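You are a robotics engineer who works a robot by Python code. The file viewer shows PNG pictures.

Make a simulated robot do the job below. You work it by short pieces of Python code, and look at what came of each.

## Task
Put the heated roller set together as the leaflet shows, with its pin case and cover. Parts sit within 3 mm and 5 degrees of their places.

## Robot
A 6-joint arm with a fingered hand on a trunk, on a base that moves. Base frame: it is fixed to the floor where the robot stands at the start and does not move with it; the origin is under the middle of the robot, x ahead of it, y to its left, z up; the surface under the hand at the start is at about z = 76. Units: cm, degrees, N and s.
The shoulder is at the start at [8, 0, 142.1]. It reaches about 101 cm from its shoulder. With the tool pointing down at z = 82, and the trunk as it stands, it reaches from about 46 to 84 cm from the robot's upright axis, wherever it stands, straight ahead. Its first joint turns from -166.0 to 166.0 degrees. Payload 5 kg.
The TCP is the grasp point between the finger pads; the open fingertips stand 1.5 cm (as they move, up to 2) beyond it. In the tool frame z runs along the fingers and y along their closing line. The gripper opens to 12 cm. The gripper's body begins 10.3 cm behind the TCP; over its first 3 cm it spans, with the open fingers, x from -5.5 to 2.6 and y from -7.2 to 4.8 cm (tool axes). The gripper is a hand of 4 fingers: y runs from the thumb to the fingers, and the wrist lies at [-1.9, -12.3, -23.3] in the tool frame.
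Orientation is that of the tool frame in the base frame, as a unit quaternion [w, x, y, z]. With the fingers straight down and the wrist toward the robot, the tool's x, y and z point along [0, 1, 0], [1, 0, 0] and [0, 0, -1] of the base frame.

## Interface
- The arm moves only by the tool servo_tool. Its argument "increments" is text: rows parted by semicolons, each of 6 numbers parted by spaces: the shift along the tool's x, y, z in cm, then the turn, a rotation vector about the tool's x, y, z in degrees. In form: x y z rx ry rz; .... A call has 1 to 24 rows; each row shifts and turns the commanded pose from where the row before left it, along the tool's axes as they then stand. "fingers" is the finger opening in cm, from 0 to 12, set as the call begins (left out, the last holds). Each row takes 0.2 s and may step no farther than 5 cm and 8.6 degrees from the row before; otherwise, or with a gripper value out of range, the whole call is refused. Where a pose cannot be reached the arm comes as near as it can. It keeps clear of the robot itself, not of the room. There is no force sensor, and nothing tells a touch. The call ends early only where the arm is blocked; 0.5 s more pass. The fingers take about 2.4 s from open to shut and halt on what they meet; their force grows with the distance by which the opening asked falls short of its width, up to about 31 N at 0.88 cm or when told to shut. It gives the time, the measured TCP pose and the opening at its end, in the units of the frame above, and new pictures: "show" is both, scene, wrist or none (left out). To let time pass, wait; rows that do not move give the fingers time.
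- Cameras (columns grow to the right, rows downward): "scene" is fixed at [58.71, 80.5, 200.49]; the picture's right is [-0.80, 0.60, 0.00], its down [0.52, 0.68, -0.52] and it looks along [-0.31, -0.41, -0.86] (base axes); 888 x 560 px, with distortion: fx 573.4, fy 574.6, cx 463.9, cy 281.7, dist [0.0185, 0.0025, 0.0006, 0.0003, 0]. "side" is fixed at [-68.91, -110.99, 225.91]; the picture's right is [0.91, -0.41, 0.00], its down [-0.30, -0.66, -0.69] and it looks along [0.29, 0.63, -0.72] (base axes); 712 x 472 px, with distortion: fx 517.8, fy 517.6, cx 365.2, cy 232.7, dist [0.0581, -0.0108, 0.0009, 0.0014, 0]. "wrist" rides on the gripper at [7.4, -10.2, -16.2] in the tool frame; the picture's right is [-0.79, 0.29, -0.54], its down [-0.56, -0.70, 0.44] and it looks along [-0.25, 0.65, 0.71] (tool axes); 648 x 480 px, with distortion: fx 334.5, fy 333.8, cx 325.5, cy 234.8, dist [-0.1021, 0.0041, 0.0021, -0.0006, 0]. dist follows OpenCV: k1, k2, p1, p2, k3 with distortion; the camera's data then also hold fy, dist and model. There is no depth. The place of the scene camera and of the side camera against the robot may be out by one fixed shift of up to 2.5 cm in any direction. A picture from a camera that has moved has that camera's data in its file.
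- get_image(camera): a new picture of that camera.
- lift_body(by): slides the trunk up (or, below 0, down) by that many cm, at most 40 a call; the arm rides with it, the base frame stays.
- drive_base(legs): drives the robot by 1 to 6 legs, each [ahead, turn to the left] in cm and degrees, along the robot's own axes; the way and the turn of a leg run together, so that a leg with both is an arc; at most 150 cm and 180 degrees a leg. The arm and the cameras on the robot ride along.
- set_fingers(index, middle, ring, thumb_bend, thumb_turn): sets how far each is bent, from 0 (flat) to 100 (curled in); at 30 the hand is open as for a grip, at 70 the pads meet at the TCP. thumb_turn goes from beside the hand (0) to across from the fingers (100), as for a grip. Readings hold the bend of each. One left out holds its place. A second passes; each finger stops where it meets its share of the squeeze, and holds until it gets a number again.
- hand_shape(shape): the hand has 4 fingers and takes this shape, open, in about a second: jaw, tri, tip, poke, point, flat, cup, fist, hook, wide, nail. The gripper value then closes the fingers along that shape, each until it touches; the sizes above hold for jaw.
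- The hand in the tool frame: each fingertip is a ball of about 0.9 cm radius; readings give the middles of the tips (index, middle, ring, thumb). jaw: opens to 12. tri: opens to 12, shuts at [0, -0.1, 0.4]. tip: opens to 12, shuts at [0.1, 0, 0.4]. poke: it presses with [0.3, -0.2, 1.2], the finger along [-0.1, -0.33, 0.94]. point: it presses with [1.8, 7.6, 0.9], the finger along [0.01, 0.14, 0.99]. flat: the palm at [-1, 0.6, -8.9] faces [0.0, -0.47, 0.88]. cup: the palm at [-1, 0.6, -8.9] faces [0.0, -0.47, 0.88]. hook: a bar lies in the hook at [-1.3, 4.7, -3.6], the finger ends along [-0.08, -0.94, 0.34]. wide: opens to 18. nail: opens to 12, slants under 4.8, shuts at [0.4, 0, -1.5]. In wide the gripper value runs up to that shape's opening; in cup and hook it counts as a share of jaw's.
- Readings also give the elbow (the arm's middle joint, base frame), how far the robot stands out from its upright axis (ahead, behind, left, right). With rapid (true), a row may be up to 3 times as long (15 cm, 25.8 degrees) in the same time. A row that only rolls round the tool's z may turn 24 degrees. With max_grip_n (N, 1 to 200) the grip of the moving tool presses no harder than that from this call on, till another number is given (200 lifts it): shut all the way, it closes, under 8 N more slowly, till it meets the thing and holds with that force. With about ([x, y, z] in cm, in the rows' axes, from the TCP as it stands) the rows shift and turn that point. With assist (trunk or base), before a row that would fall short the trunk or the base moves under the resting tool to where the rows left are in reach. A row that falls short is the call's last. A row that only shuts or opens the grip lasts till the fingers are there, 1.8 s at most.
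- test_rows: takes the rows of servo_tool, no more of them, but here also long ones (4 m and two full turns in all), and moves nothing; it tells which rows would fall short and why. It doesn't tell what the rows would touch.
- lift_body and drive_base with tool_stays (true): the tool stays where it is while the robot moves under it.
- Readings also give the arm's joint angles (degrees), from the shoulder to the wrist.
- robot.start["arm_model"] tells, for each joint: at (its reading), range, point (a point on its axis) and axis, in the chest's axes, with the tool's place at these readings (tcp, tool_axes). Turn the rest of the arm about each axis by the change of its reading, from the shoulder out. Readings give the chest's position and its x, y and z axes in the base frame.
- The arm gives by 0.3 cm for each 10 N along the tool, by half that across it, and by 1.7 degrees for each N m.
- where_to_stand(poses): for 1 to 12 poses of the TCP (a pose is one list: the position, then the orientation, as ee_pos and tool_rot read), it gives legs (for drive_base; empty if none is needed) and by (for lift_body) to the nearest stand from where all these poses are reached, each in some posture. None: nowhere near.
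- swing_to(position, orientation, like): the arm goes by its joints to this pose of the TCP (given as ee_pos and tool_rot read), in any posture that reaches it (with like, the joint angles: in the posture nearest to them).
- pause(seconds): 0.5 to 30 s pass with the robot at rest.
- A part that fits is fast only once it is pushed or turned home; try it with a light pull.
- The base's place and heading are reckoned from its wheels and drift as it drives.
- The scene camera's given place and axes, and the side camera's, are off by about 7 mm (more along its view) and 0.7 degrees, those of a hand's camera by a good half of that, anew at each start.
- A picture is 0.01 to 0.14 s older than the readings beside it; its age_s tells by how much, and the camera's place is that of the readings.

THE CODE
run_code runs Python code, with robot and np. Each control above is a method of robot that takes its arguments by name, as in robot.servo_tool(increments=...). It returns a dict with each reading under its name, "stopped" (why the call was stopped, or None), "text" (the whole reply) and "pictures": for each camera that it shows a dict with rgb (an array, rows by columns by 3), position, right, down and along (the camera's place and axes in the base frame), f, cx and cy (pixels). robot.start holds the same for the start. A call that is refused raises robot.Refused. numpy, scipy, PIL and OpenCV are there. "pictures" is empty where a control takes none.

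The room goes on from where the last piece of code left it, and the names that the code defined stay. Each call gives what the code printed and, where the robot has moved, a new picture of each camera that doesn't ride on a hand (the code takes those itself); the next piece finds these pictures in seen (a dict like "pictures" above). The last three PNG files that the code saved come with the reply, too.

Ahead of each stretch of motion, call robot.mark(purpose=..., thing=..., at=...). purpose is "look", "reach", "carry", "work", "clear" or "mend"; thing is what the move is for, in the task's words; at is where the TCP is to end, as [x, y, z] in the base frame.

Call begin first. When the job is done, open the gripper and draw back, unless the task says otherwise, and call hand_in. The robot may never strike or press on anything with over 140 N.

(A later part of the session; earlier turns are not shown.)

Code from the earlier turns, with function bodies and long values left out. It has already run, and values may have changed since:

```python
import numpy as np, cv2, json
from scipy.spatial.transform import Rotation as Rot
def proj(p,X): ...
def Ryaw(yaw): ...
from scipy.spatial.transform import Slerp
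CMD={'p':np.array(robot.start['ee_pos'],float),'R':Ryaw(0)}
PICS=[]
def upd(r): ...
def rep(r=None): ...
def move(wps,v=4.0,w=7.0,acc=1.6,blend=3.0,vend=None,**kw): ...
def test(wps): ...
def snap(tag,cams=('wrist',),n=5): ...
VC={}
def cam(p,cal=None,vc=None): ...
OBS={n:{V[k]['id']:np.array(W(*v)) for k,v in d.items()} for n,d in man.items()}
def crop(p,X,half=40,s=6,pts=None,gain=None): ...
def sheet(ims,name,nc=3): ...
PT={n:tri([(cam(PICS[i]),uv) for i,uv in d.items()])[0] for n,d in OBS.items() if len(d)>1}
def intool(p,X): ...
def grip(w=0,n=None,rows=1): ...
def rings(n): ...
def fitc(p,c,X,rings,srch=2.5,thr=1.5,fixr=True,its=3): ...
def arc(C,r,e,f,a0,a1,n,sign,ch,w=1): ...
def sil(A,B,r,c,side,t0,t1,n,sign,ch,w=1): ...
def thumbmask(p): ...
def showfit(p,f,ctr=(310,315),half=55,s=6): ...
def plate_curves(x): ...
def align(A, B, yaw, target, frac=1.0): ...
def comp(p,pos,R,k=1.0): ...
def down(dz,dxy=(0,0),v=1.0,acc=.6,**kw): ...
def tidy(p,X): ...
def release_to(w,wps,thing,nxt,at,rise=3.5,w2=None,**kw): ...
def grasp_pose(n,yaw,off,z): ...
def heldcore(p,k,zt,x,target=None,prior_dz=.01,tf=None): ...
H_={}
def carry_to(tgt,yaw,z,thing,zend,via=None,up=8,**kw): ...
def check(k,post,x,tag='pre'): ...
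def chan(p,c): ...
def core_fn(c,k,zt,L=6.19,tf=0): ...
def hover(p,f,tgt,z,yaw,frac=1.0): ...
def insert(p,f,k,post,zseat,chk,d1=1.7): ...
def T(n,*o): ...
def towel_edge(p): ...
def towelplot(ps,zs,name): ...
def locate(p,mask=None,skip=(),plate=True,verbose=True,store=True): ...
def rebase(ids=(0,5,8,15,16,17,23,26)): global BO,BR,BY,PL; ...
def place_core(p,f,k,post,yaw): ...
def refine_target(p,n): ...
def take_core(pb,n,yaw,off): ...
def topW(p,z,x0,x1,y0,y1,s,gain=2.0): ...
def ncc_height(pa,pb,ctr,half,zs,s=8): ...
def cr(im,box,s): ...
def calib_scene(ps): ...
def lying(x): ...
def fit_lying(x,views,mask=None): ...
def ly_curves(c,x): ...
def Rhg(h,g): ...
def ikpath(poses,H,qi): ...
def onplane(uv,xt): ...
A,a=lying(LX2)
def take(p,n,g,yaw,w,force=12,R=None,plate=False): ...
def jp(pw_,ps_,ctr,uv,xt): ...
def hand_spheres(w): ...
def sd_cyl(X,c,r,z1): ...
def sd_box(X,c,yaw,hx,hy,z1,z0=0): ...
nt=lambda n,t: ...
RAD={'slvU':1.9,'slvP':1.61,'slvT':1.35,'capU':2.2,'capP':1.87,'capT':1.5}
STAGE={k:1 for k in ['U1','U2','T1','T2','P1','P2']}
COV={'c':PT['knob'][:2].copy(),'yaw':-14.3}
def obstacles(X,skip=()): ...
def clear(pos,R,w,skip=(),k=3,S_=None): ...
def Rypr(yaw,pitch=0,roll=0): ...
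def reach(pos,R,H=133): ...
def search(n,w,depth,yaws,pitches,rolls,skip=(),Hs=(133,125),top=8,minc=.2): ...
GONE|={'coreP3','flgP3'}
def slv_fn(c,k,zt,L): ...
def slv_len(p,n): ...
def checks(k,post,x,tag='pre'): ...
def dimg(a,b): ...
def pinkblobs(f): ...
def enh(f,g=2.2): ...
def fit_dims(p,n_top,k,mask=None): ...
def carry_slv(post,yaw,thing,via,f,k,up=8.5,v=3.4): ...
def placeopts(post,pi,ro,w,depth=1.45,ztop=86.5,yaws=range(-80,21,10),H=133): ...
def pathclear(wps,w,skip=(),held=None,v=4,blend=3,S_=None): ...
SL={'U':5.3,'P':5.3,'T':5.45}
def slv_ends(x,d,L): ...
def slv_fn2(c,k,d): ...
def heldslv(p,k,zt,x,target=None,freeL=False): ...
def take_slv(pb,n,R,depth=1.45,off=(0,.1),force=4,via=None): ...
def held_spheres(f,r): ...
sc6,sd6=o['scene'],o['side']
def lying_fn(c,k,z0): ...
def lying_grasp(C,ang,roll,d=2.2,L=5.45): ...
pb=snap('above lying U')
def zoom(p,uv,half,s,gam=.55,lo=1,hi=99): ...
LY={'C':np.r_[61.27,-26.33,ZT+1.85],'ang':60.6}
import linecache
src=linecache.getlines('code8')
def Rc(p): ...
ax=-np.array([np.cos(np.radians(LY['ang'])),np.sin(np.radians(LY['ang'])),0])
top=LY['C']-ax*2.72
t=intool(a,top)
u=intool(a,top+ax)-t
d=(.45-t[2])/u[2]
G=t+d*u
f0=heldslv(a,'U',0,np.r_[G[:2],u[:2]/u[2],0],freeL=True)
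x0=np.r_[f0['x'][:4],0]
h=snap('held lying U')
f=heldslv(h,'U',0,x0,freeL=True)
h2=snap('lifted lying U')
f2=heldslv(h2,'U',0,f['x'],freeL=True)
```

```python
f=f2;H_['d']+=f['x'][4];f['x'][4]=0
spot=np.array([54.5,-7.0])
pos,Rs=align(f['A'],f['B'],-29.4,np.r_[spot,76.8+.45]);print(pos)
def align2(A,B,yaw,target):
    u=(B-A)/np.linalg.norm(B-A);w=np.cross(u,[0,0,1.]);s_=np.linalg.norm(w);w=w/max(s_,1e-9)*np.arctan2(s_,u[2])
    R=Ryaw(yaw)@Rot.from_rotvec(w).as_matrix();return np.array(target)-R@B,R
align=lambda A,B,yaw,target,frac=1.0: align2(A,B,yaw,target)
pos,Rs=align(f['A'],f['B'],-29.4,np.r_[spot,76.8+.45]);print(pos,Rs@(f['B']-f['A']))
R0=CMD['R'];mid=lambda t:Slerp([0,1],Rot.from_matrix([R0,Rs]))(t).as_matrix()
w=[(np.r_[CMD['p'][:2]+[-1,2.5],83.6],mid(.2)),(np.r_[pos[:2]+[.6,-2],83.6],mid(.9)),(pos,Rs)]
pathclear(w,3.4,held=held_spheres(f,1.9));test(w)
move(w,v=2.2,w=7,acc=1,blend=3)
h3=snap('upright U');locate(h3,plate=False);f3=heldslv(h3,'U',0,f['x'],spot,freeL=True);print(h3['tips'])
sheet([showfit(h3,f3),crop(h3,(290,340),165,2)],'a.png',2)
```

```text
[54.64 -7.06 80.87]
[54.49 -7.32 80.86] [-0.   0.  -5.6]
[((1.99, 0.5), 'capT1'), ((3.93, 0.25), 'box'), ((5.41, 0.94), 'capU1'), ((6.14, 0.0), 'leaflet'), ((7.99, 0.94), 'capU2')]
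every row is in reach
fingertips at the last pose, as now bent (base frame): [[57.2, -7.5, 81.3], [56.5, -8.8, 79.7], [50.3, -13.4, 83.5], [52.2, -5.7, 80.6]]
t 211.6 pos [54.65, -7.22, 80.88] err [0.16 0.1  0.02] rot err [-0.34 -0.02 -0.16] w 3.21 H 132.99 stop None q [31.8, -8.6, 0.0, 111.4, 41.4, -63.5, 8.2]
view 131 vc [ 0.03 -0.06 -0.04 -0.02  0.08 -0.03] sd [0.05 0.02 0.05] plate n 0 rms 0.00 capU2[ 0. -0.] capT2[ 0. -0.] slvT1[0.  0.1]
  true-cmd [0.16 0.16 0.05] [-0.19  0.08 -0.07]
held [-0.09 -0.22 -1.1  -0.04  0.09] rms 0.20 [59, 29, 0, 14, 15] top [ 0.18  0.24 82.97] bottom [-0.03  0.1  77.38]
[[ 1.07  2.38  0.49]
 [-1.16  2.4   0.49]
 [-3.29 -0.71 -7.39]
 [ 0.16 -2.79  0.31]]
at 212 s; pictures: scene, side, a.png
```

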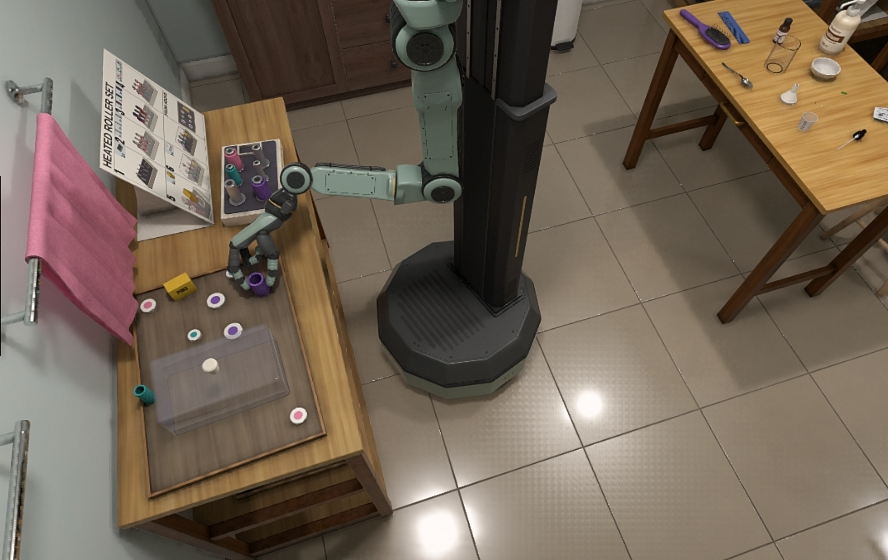

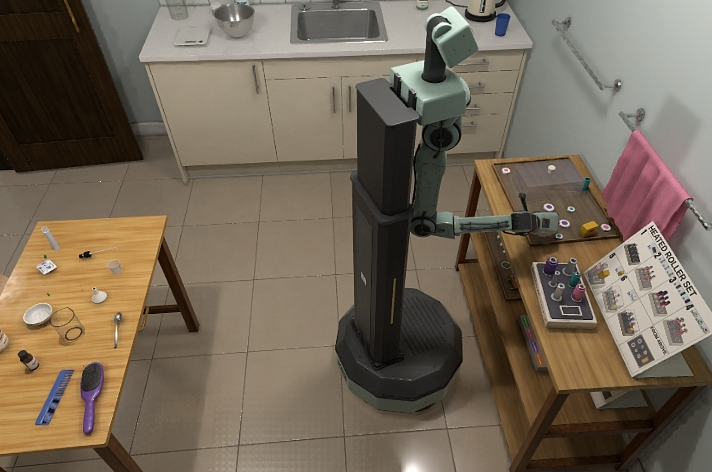

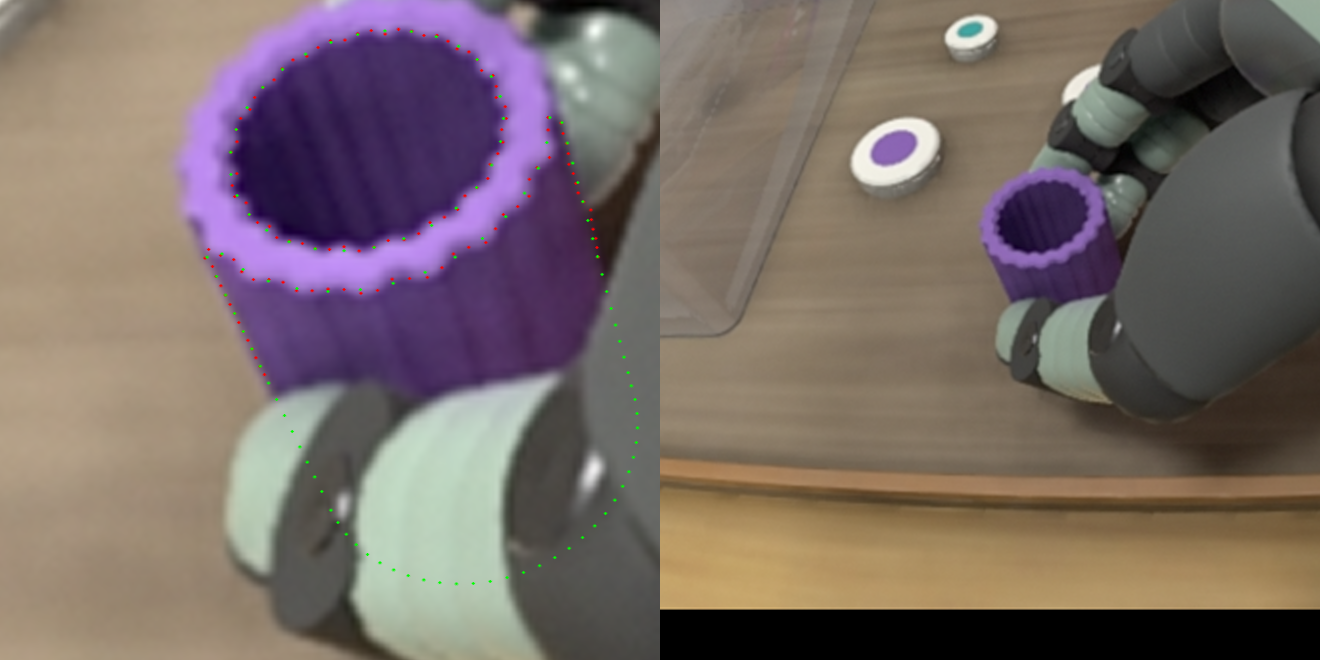

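```python
down(f3['wA'][2]-82.43)
r=upd(robot.servo_tool(increments='0 0 0 0 0 0',fingers=4.7));rep()
pb=snap('stood U');locate(pb,plate=False)
PT['slvU2']=np.r_[f3['wA'][:2],82.4];GONE.discard('slvU2');OBS['slvU2']={}
refine_target(pb,'slvU2');print(PT['slvU2'])
o=snap('stood',('scene',));ff=fitc(o,cam(o),PT['slvU2'],rings('slvU2'),srch=1.5,its=3);print(ff['X'] if ff else None)
ff1=fit_dims(pb,PT['slvU2'],'U',mask=thumbmask(pb))
sheet([showfit(pb,ff1)],'a.png',1)
```

```text
t 212.2 pos [54.65, -7.26, 80.32] err [0.16 0.06 0.  ] rot err [-0.34 -0.02 -0.16] w 3.01 H 132.99 stop None q [31.7, -8.7, 0.0, 110.6, 41.6, -62.8, 7.6]
t 213.6 pos [54.7, -7.15, 80.3] err [ 0.21  0.17 -0.02] rot err [-0.3   0.12 -0.1 ] w 4.44 H 132.99 stop None q [31.7, -8.7, 0.0, 110.5, 41.6, -62.8, 7.6]
view 132 vc [ 0.01  0.08  0.   -0.05  0.13 -0.03] sd [0.05 0.02 0.05] plate n 0 rms 0.00 capU2[-0.1  0. ] capT2[ 0.  -0.1] slvT1[0.1 0.3]
  true-cmd [ 0.19  0.21 -0.01] [-0.3   0.1  -0.17]
target shift [0.02 0.04 0.  ] rms 0.28 48
[54.69 -6.72 82.4 ]
[54.7  -6.75 82.4 ]
[54.7  -6.73  1.36  1.88  5.3 ] 0.15673598872871286 [60, 0, 22, 16]
at 214 s; pictures: scene, side, a.png
```

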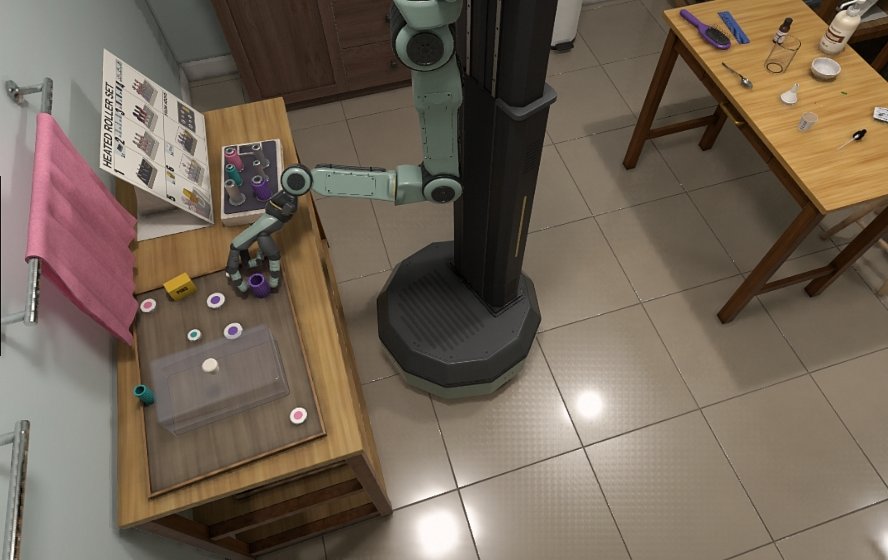

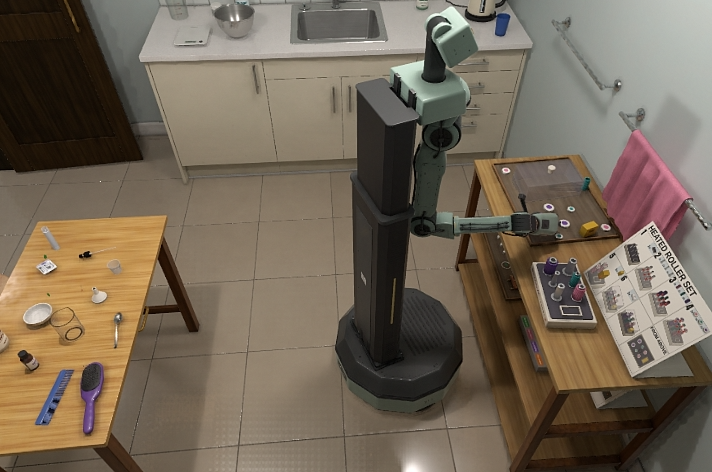

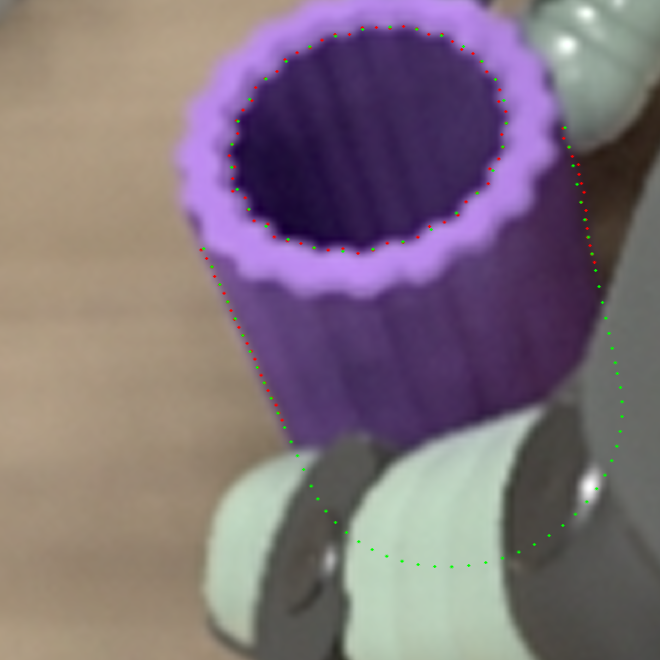

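```python
placeopts('postU2',0,0,4.2,yaws=range(-70,-19,10))
WC={'U':2.88,'P':2.33,'T':1.7};SL['U']=5.35
def take_slv(pb,n,R,depth=1.45,off=(0,.0),force=4,via=None,kc=.7,tol=.17):
    k=n[3];g=PT[n]-[0,0,depth]-R@np.r_[off,.45]
    pos,R2=comp(pb,g,R,kc)
    move(([(pos+[0,0,via],R2)] if via else [])+[(pos,R2)],v=1.4,w=6,acc=.7,blend=1)
    for it in range(2):
        a=snap('at '+n);locate(a,skip=[n],plate=False);t=intool(a,PT[n]);b=intool(a,PT[n]-[0,0,1]);u=b-t
        d=(.45-t[2])/u[2];G=t+d*u;print('grip point in tool',G,'depth',d)
        H_['pre']=a;H_['zt']=t[2];H_['t']=t;H_['d']=d
        f0=heldslv(a,k,0,np.r_[G[:2],u[:2]/u[2],0],PT[n]);H_['f0']=f0
        e=(G[:2]+f0['x'][:2])/2-off
        if it or (abs(e[0])<tol and abs(e[1])<.3): break
        dv=CMD['R']@np.r_[e,0];dv[2]=0;move([(CMD['p']+dv,CMD['R'])],v=1,acc=.6)
    if np.abs(G[:2]).max()>.35: sheet([showfit(a,f0)],'b.png',1);raise Exception('off centre')
    grip(WC[k],force);GONE.add(n)
    h=H_['held']=snap('held '+n);VC[h['id']]=VC[a['id']]
    f=heldslv(h,k,0,f0['x'],PT[n])
    sheet([showfit(a,f0),showfit(h,f)],'b.png',2)
    return f
robot.mark(purpose='mend',thing='purple sleeve',at=[54.7,-6.7,81.4])
f=take_slv(pb,'slvU2',Ryaw(-29.4))
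```

```text
-70 [(0.67, 'postT2'), (2.0, 'postU1')] el115 w-92 el122 w-105
   -60 [(1.36, 'postT2'), (1.38, 'postU1')] el116 w-89 el124 w-103
   -50 [(0.84, 'postU1'), (1.68, 'postT2')] el117 w-87 el124 w-101
   -40 [(0.42, 'postU1'), (2.04, 'postT2')] el117 w-86 el124 w-101
   -30 [(0.2, 'postU1'), (2.29, 'postT2')] el115 w-87 el123 w-101
   -20 [(0.22, 'postU1'), (2.54, 'postT2')] el113 w-89 el121 w-103
t 216.0 pos [54.78, -6.74, 81.29] err [ 0.22  0.13 -0.12] rot err [-0.09 -0.13 -0.21] w 4.48 H 132.99 stop None q [3.9, -0.9, 0.0, 118.8, -15.1, -83.7, 22.8]
view 134 vc [-0.03 -0.03 -0.06  0.01  0.05 -0.05] sd [0.04 0.02 0.06] plate n 0 rms 0.00 capU2[ 0. -0.] capT2[-0.  0.] capP1[0. 0.]
  true-cmd [ 0.14  0.2  -0.08] [-0.16 -0.1  -0.27]
grip point in tool [-0.05  0.02  0.45] depth 1.5243258346257798
held [-0.    0.05 -0.01  0.   -0.  ] rms 0.22 [49, 21, 43, 30, 0] top [ 0.05  0.04 82.4 ] bottom [ 0.04 -0.01 76.8 ]
t 217.1 pos [54.8, -6.73, 81.3] err [ 0.24  0.14 -0.11] rot err [-0.09 -0.13 -0.21] w 3.19 H 132.99 stop None q [3.9, -0.9, 0.0, 118.8, -15.0, -83.7, 22.7]
[[1.12, 2.3, 0.46], [-1.09, 2.56, 0.5], [-3.29, -0.8, -6.99], [-0.01, -2.53, 0.31]]
held [-0.06  0.15  0.01 -0.03  0.  ] rms 0.21 [34, 15, 44, 30, 0] top [ 0.16 -0.11 82.41] bottom [ 0.05  0.03 76.81]
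at 217 s; pictures: scene, side, b.png
```

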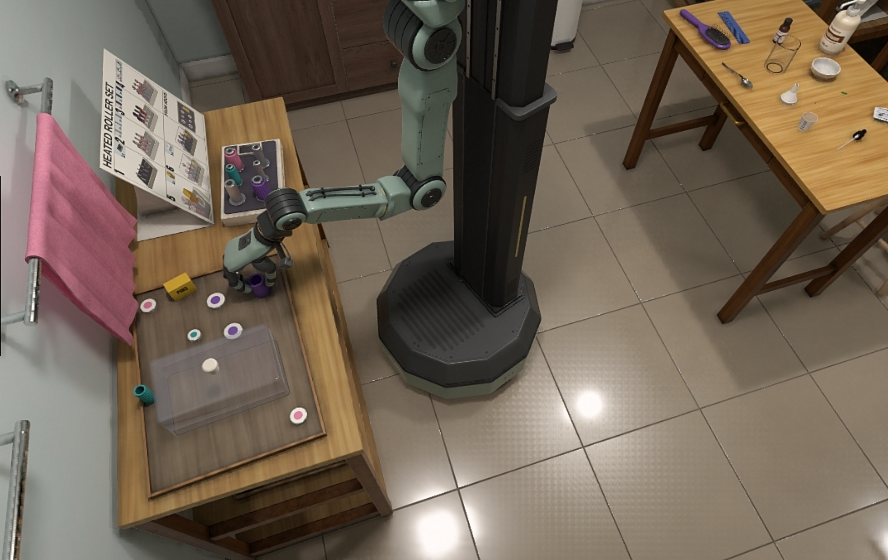

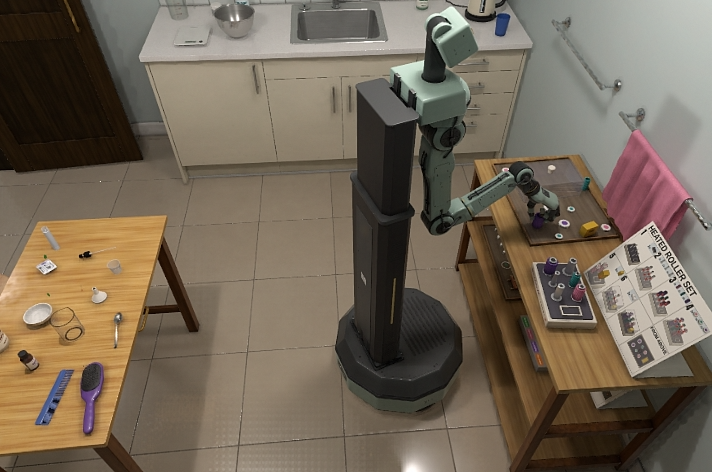

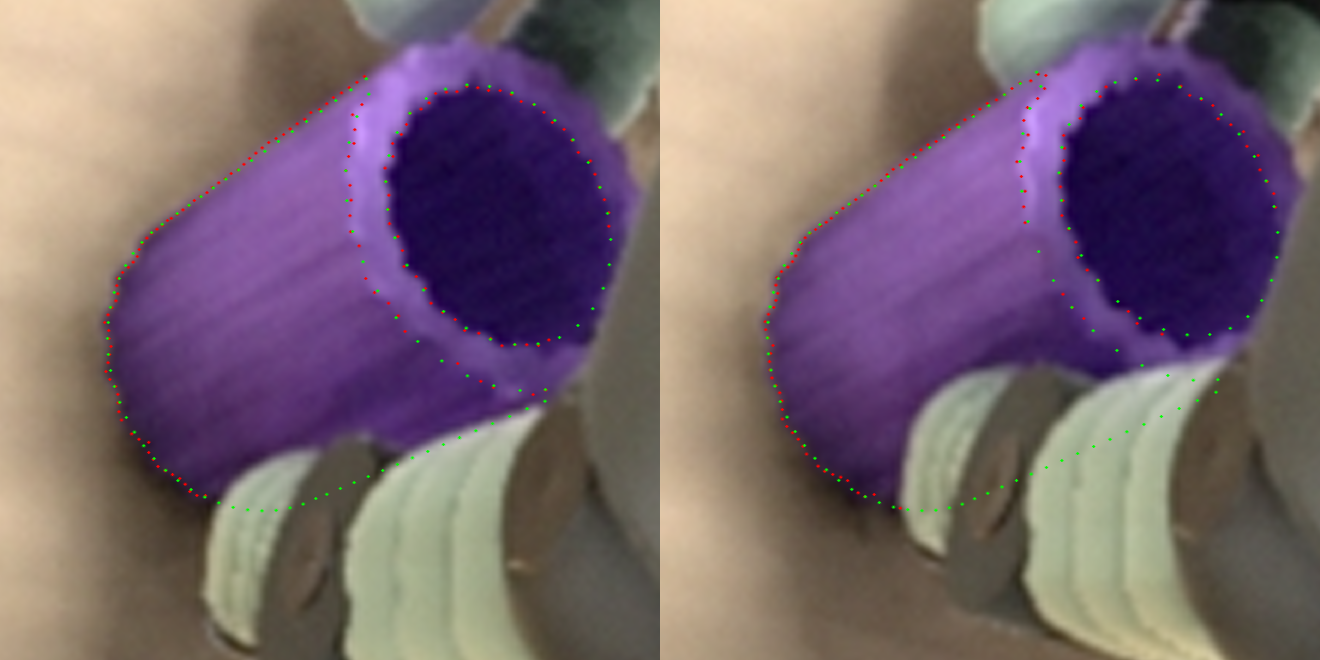

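```python
via=[(np.r_[51.5,-18,93.8],-42)]
pos,Rp=align(f['A'],f['B'],-55,np.r_[PT['postU2'][:2],88.4])
w=[(CMD['p']+[0,0,5],CMD['R'])]+via+[(pos+[0,0,.9],Rp),(pos,Rp)]
pathclear(w,3.3,['postU2'],held_spheres(f,1.9),blend=3.5);test(w)
p,f=carry_slv('postU2',-55,'purple sleeve',via,f,'U',up=5,v=3.0)
```

```text
[((3.81, 0.96), 'postT2'), ((4.16, 0.96), 'postU1'), ((5.83, 0.0), 'capT1'), ((6.45, 0.0), 'capU1'), ((6.75, 0.96), 'postT1')]
every row is in reach
fingertips at the last pose, as now bent (base frame): [[49.4, -34.3, 92.6], [47.7, -35.8, 92.6], [43.9, -34.0, 100.0], [45.7, -30.9, 92.6]]
t 220.3 pos [47.01, -33.12, 93.05] err [-0.06  0.12  0.13] rot err [-0.27  0.19  0.05] w 3.19 H 132.99 stop None q [37.7, 11.7, 0.0, 125.1, -11.5, -99.0, 11.2]
view 136 vc [ 0.07 -0.03 -0.04 -0.01 -0.01  0.16] sd [0.02 0.02 0.04] plate n 78 rms 0.09 
  true-cmd [-0.07  0.16  0.11] [-0.25  0.09  0.24]
held [ 0.    0.09  0.04 -0.03  0.  ] rms 0.24 [39, 15, 39, 29, 0] top [-0.09  0.11 94.11] bottom [ 0.03  0.17 88.51]
[[1.12, 2.3, 0.46], [-1.09, 2.56, 0.5], [-3.32, -0.73, -7.33], [-0.01, -2.53, 0.31]]
at 220 s; pictures: scene, side, a.png
```

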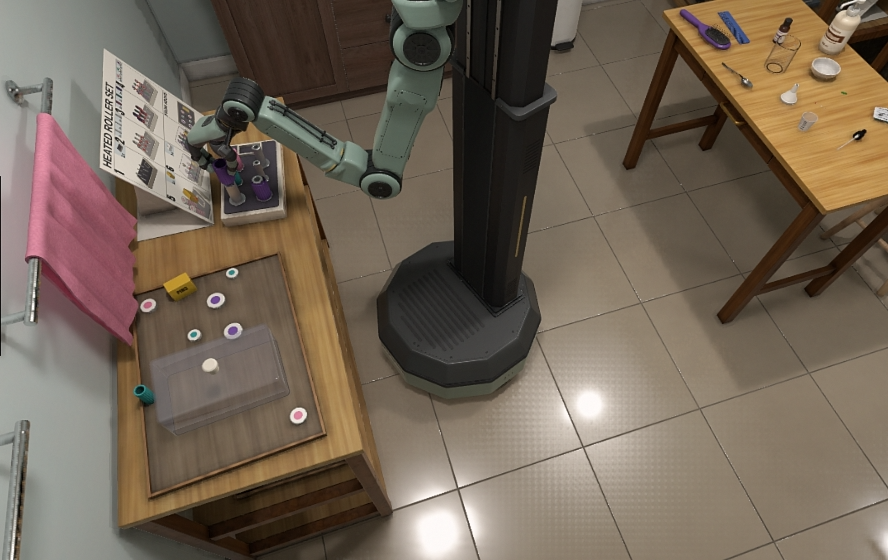

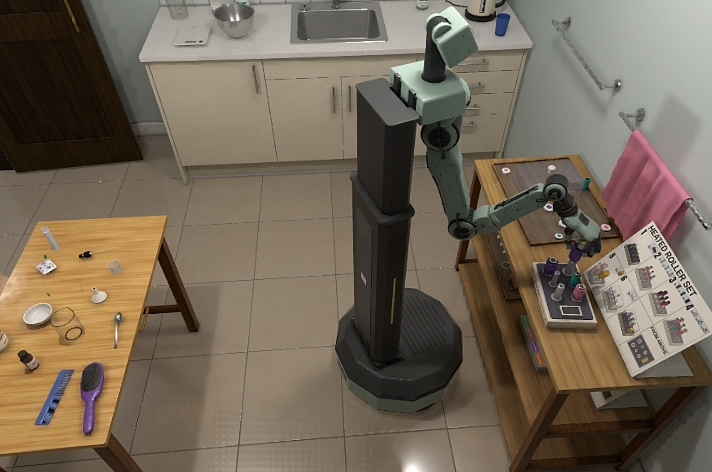

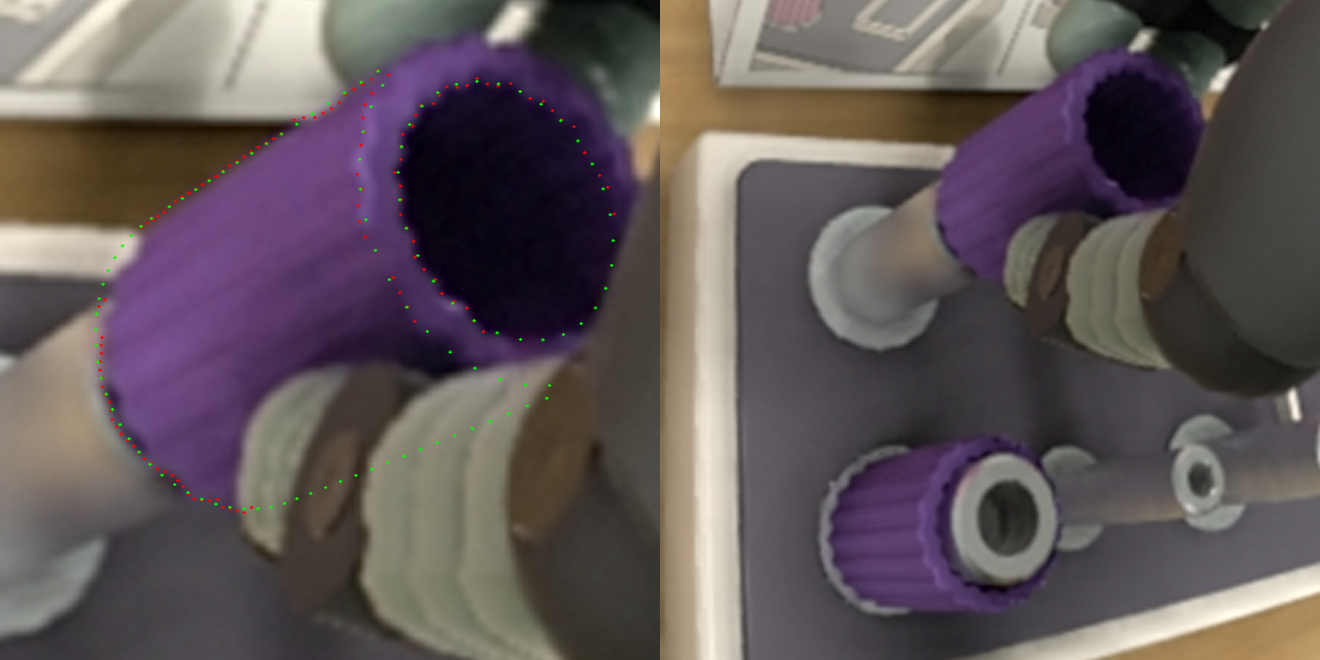

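```python
hover(p,f,PT['postU2'],87.5,-55)
p,f=checks('U','postU2',f['x'])
sheet([showfit(p,f),crop(p,(290,360),110,3)],'b.png',2)
assert np.linalg.norm(f['wB'][:2]-PT['postU2'][:2])<.25
p3,f3=insert(p,f,'U','postU2',81.0,checks)
```

```text
t 221.1 pos [47.22, -33.1, 91.93] err [0.09 0.26 0.02] rot err [-0.29 -0.07 -0.06] w 3.19 H 132.99 stop None q [36.8, 11.1, 0.0, 123.7, -13.1, -97.6, 11.7]
view 137 vc [-0.15  0.04 -0.13  0.03  0.01  0.08] sd [0.02 0.02 0.04] plate n 76 rms 0.07 
  true-cmd [0.01 0.22 0.08] [-0.24 -0.11  0.  ]
held [-0.02  0.14  0.02 -0.01  0.  ] rms 0.26 [41, 14, 38, 29, 0] top [ 0.09  0.04 93.07] bottom [ 0.11 -0.09 87.47]
t 222.6 pos [47.17, -33.07, 90.17] err [ 0.15  0.2  -0.04] rot err [-0.26 -0.18 -0.17] w 3.19 H 132.99 stop None q [36.8, 9.4, 0.0, 122.5, -13.0, -94.6, 12.4]
view 138 vc [ 0.11 -0.08 -0.1  -0.01 -0.03  0.04] sd [0.02 0.02 0.03] plate n 75 rms 0.07 
  true-cmd [ 0.02  0.17 -0.01] [-0.24 -0.16 -0.01]
held [-0.04  0.12  0.02 -0.02  0.  ] rms 0.30 [39, 14, 48, 28, 0] top [-0.04  0.07 91.28] bottom [-0.05 -0.01 85.68]
t 223.9 pos [47.17, -33.22, 85.59] err [0.13 0.1  0.06] rot err [-0.26 -0.18 -0.17] w 3.19 H 132.99 stop None q [37.0, 5.9, 0.0, 117.9, -12.9, -86.9, 14.1]
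view 139 vc [ 0.   -0.02 -0.13  0.03 -0.03  0.03] sd [0.02 0.02 0.03] plate n 70 rms 0.07 
  true-cmd [-0.01  0.09 -0.02] [-0.17 -0.05  0.01]
held [ 0.05  0.08  0.   -0.01  0.  ] rms 0.32 [19, 3, 50, 28, 0] top [ 0.03  0.06 86.58] bottom [-0.06 -0.14 80.99]
at 224 s; pictures: scene, side, b.png, a.png
```

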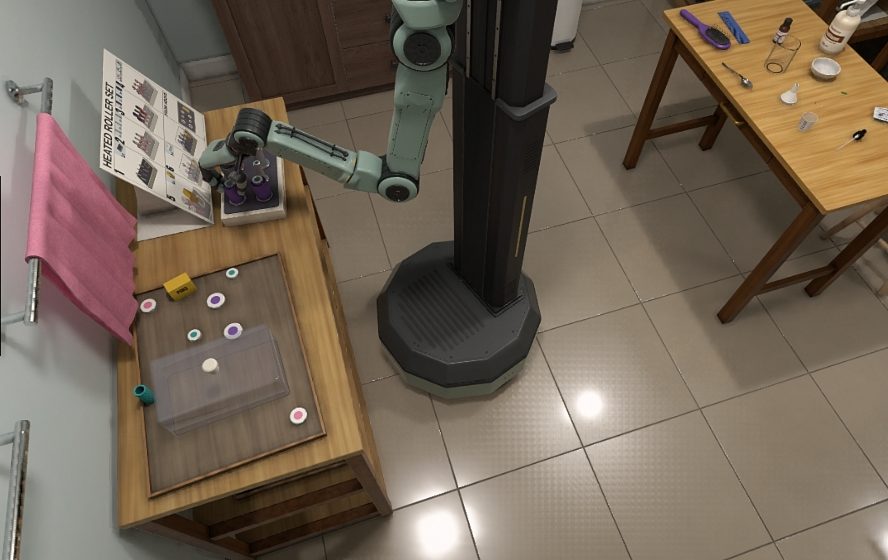

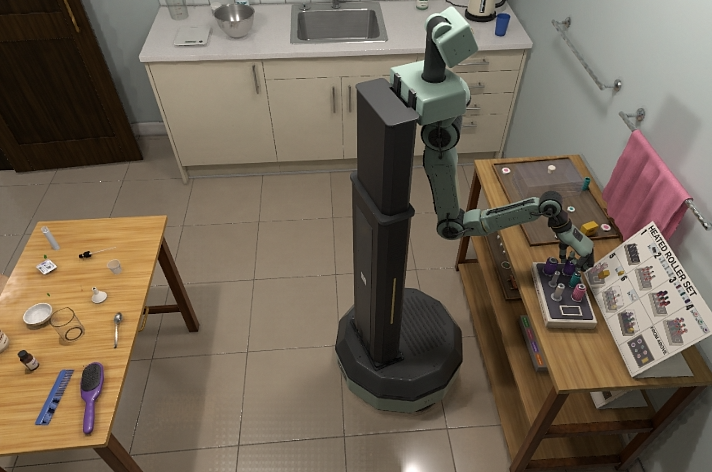

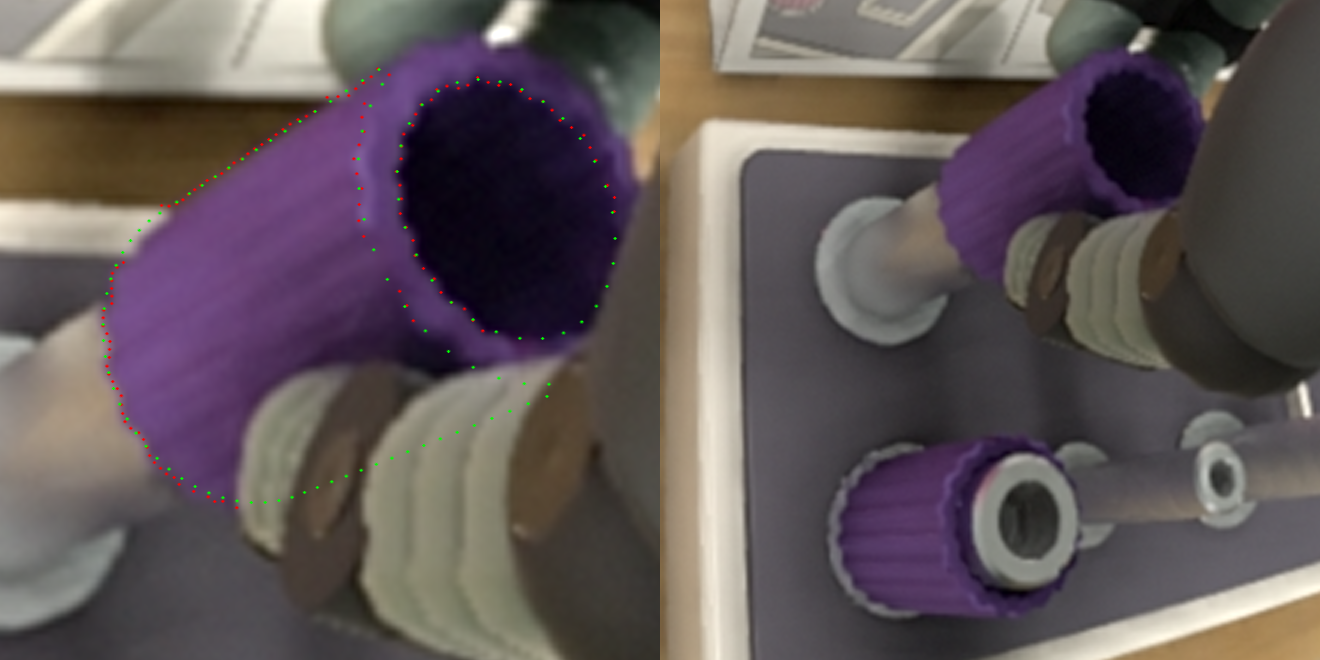

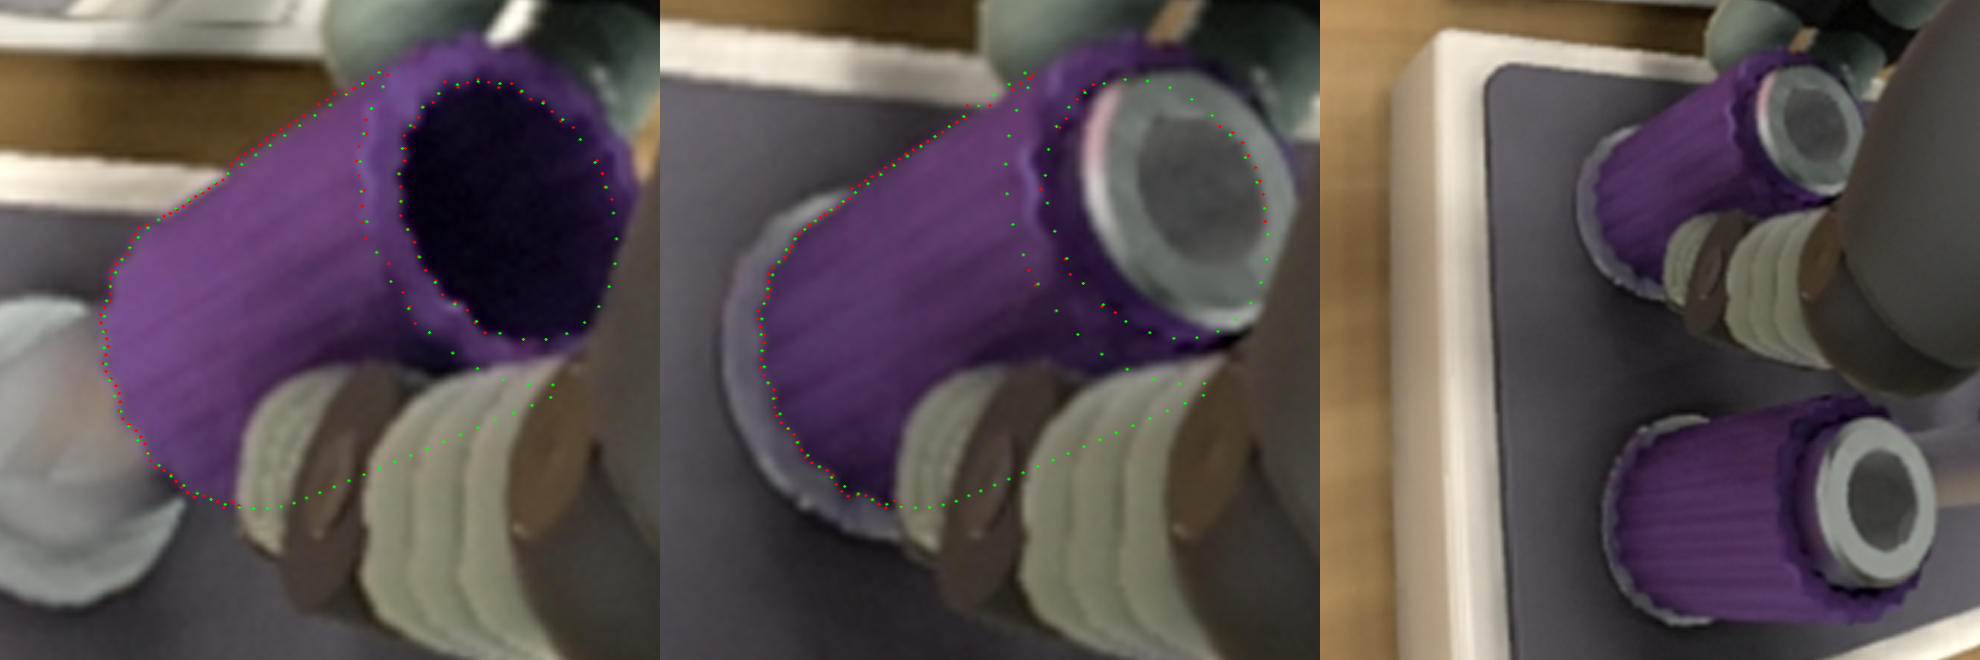

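```python
STAGE['U2']=2;RAD['slvT']=1.25
n='slvT1';res=[]
for dep in (1.1,1.45):
  S_=hand_spheres(3.4)
  for yaw in range(40,81,5):
    for pi in (-10,-5,0,5,10):
      for ro in (5,0,-5,-10,-15):
        R=Rypr(yaw,pi,ro);pos=PT[n]-[0,0,dep]-R@[0,0,.45];c_=clear(pos,R,3.4,[n],2,S_)
        if c_[0][0]>.45: res.append((c_[0][0],dep,yaw,pi,ro,c_,pos,R))
res.sort(key=lambda r:-r[0])
for r_ in res[:24]: print(r_[1:6],[reach(r_[6],r_[7],H) for H in (133,128,125,120)])
for ro in (-10,-5): placeopts('postT1',0,ro,3.3,yaws=(-40,-25,-10,5))
```

```text
(1.1, 60, 10, -10, [(0.6, 'cover'), (0.82, 'towel')]) ['--', '--', 'el23 w-68', 'el34 w-77']
(1.45, 60, 10, -10, [(0.6, 'cover'), (0.82, 'towel')]) ['--', '--', 'el22 w-67', 'el34 w-76']
(1.1, 60, 5, -10, [(0.54, 'cover'), (1.09, 'towel')]) ['--', 'el20 w-63', 'el31 w-70', 'el39 w-77']
(1.1, 65, 10, -15, [(0.47, 'cover'), (2.61, 'towel')]) ['--', 'el30 w-66', 'el36 w-72', 'el43 w-79']
   -40 [(0.66, 'postT2'), (2.54, 'postP1')] el124 w-87 el132 w-102
   -25 [(0.99, 'postT2'), (2.26, 'postU2')] el123 w-88 el131 w-103
   -10 [(0.86, 'postT2'), (1.72, 'postU1')] el121 w-92 el128 w-106
   5 [(0.71, 'postU1'), (1.24, 'postT2')] el117 w-98 el124 w-110
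   -40 [(0.69, 'postT2'), (2.25, 'postP1')] el124 w-88 el131 w-103
   -25 [(1.01, 'postT2'), (2.48, 'postU2')] el122 w-90 el129 w-105
   -10 [(0.79, 'postT2'), (1.79, 'postU1')] el118 w-95 el126 w-108
   5 [(0.87, 'postU1'), (1.1, 'postT2')] el114 w-101 el121 w-113
at 224 s; pictures: none, as the robot has not moved
```

```python
S_=hand_spheres(3.4)
for yaw,pi,ro in ((60,5,-10),(62,5,-10),(65,5,-12),(55,5,-8),(65,5,-8),(70,5,-12),(60,0,-10)):
    R=Rypr(yaw,pi,ro);pos=PT[n]-[0,0,1.1]-R@[0,0,.45];X=pos+S_[:,:3]@R.T;o=obstacles(X,[n])
    print(yaw,pi,ro,[(k,round(float((o[k]-S_[:,3]).min()),2),S_[np.argmin(o[k]-S_[:,3]),:3].round(1).tolist()) for k in('cover','towel','wall')],[reach(pos,R,H) for H in (125,121)])
def coverlines(c,hl=12.55,hw=7.5,z0=76.8,z1=85.7):
    ca,sa=np.cos(np.radians(COV['yaw'])),np.sin(np.radians(COV['yaw']));o=[]
    cs=[COV['c']+np.array([ca,sa])*a*hl+np.array([-sa,ca])*b*hw for a,b in((1,1),(1,-1),(-1,-1),(-1,1))]
    for i in range(4):
        for z in(z0,z1): o+= [np.r_[cs[i]*(1-t)+cs[(i+1)%4]*t,z] for t in np.linspace(0,1,40)]
        o+=[np.r_[cs[i],z] for z in np.linspace(z0,z1,15)]
    o=np.array(o);o=o[(o-c['position'])@c['along']>3];return proj(c,o)
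sheet([crop(PICS[120],(260,160),110,4,[coverlines(cam(PICS[120]))]),crop(PICS[121],(260,120),110,4,[coverlines(cam(PICS[121]))])],'a.png',2)
sheet([crop(sc6,(185,385),55,8,[coverlines(cam(sc6))]),crop(sc6,(185,385),55,8)],'b.png',2)
```

```text
60 5 -10 [('cover', 0.54, [0.0, -4.0, -3.5]), ('towel', 1.09, [-1.9, -16.5, -28.9]), ('wall', 3.48, [-3.8, 2.2, -10.8])] ['el31 w-70', 'el38 w-76']
62 5 -10 [('cover', 0.66, [0.0, -4.0, -3.5]), ('towel', 0.63, [-1.9, -16.5, -28.9]), ('wall', 3.58, [-3.8, 2.2, -10.8])] ['el28 w-69', 'el36 w-76']
65 5 -12 [('cover', 0.66, [0.0, -4.3, -4.8]), ('towel', 0.99, [-1.9, -16.5, -28.9]), ('wall', 4.14, [-3.8, 2.2, -10.8])] ['el31 w-71', 'el38 w-77']
55 5 -8 [('cover', 0.4, [0.0, -4.0, -3.5]), ('towel', 1.17, [-1.9, -16.5, -28.9]), ('wall', 2.87, [-3.8, 2.2, -10.8])] ['el30 w-69', 'el38 w-75']
65 5 -8 [('cover', 0.98, [0.0, -4.0, -3.5]), ('towel', -1.13, [-1.9, -16.5, -28.9]), ('wall', 3.34, [-3.8, 2.2, -10.8])] ['--', 'el25 w-74']
70 5 -12 [('cover', 0.6, [1.1, 4.6, -4.4]), ('towel', -0.2, [-1.9, -16.5, -28.9]), ('wall', 4.41, [-3.8, 2.2, -10.8])] ['el23 w-69', 'el33 w-77']
60 0 -10 [('cover', 0.33, [0.0, -4.3, -4.8]), ('towel', 1.0, [-1.9, -11.2, -21.9]), ('wall', 3.7, [-3.8, 2.2, -10.8])] ['el35 w-70', 'el41 w-76']
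at 224 s; pictures: a.png, b.png
```

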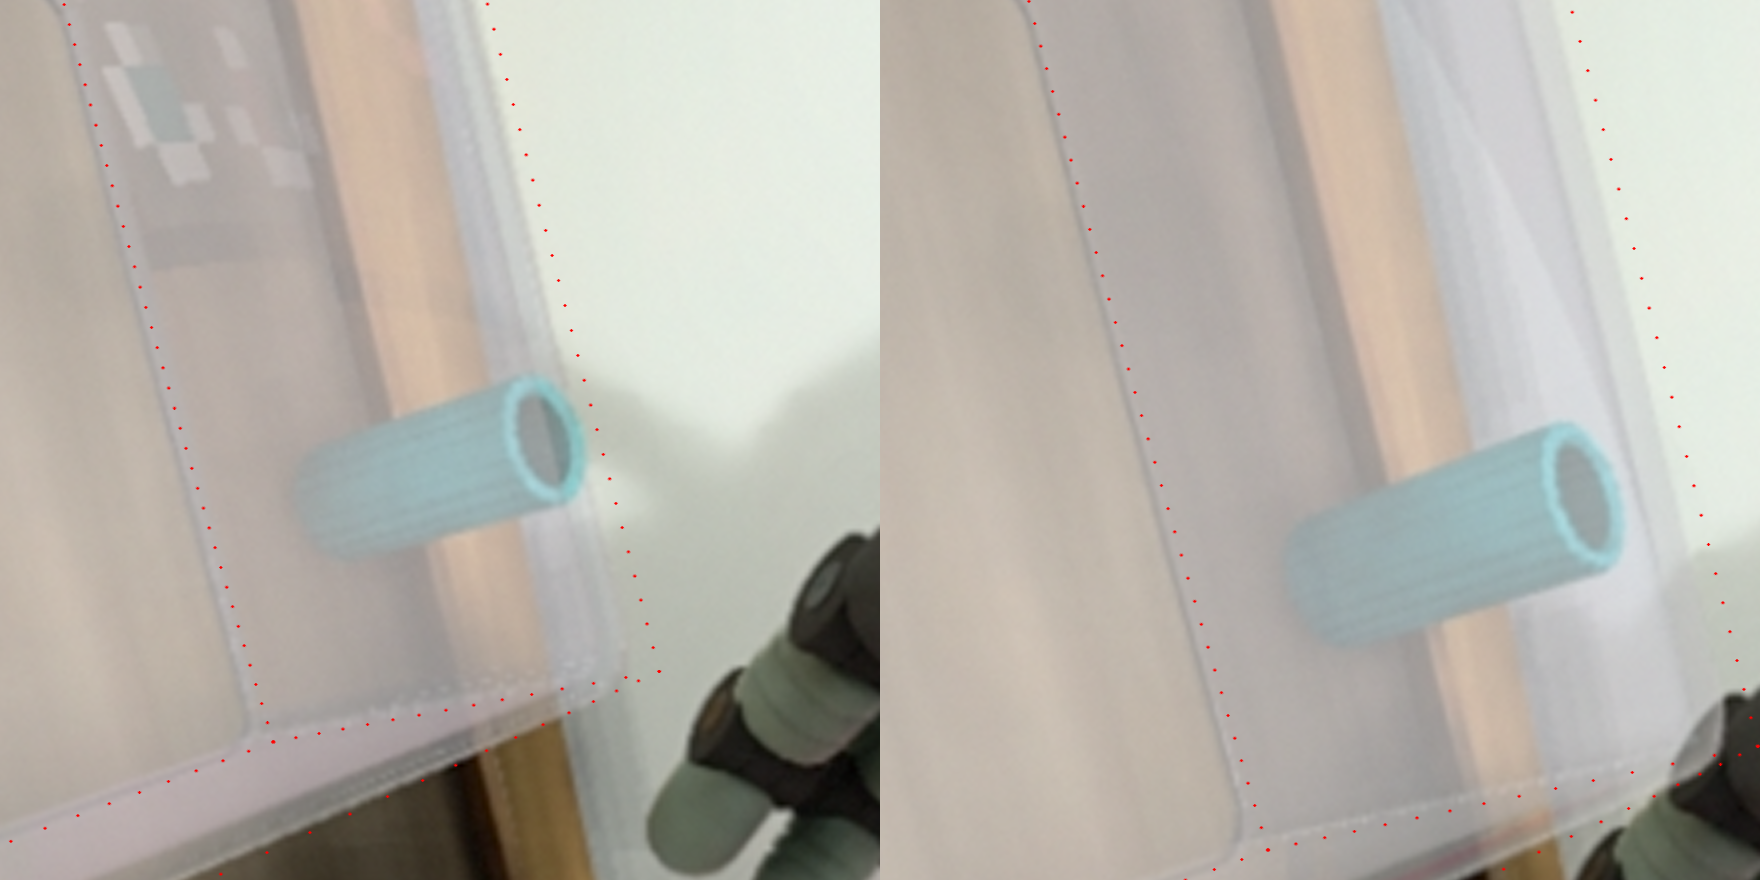

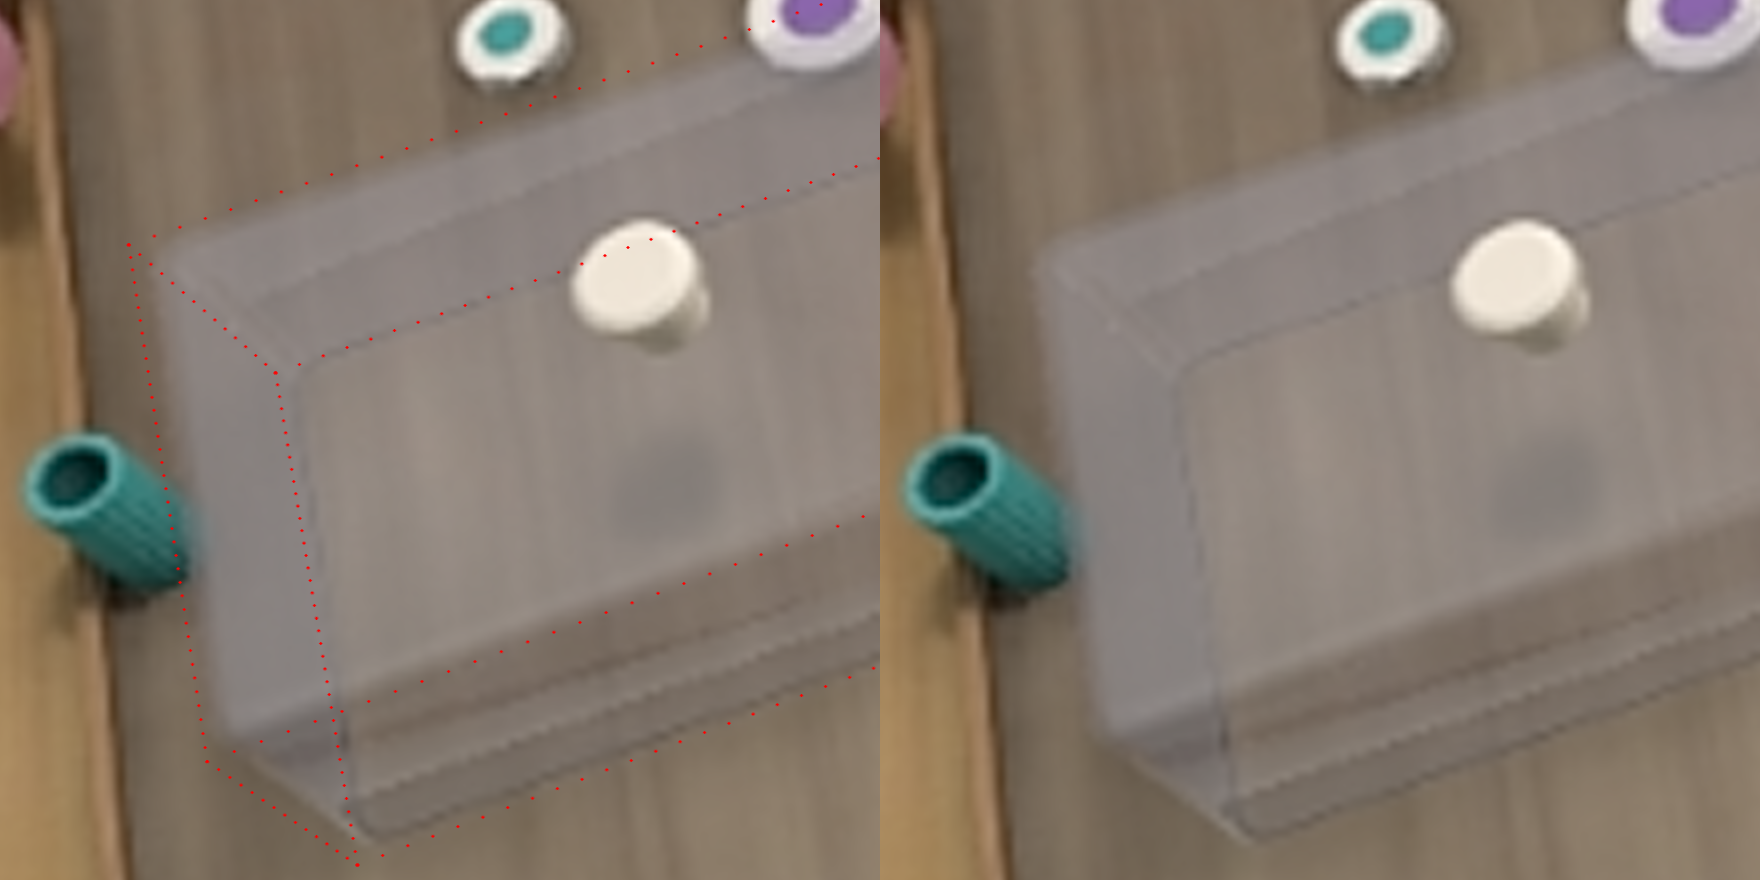

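```python
n='slvT1';R=Rypr(60,4,-10);g=PT[n]-[0,0,1.3]-R@np.r_[0,0,.45];print(g)
top_=g+[0,0,13.2]
wps=[(np.r_[72,-8,94.5],Rypr(25,3,-7)),(top_,R)]
pathclear([(CMD['p']+[0,0,7],CMD['R'])]+wps+[(g,R)],3.4,[n,'postU2'],blend=.5)
test([(CMD['p']+[0,0,7],CMD['R'])]+wps)
for z,H in ((13.2,133),(4.2,124),(0,124),(0,123)): print(z,H,reach(g+[0,0,z],R,H))
```

```text
[86.52  3.28 81.54]
[((-0.22, 0.8), 'rail'), ((0.42, 0.98), 'cover'), ((1.14, 0.92), 'towel'), ((1.63, 0.0), 'postU1'), ((1.71, 0.0), 'postT2')]
every row is in reach
fingertips at the last pose, as now bent (base frame): [[86.9, 6.0, 93.7], [89.0, 5.0, 94.1], [88.3, 2.3, 102.4], [85.3, 1.3, 94.5]]
13.2 133 el40 w-77
4.2 124 el40 w-77
0 124 el33 w-71
0 123 el35 w-73
at 224 s; pictures: scene, side
```

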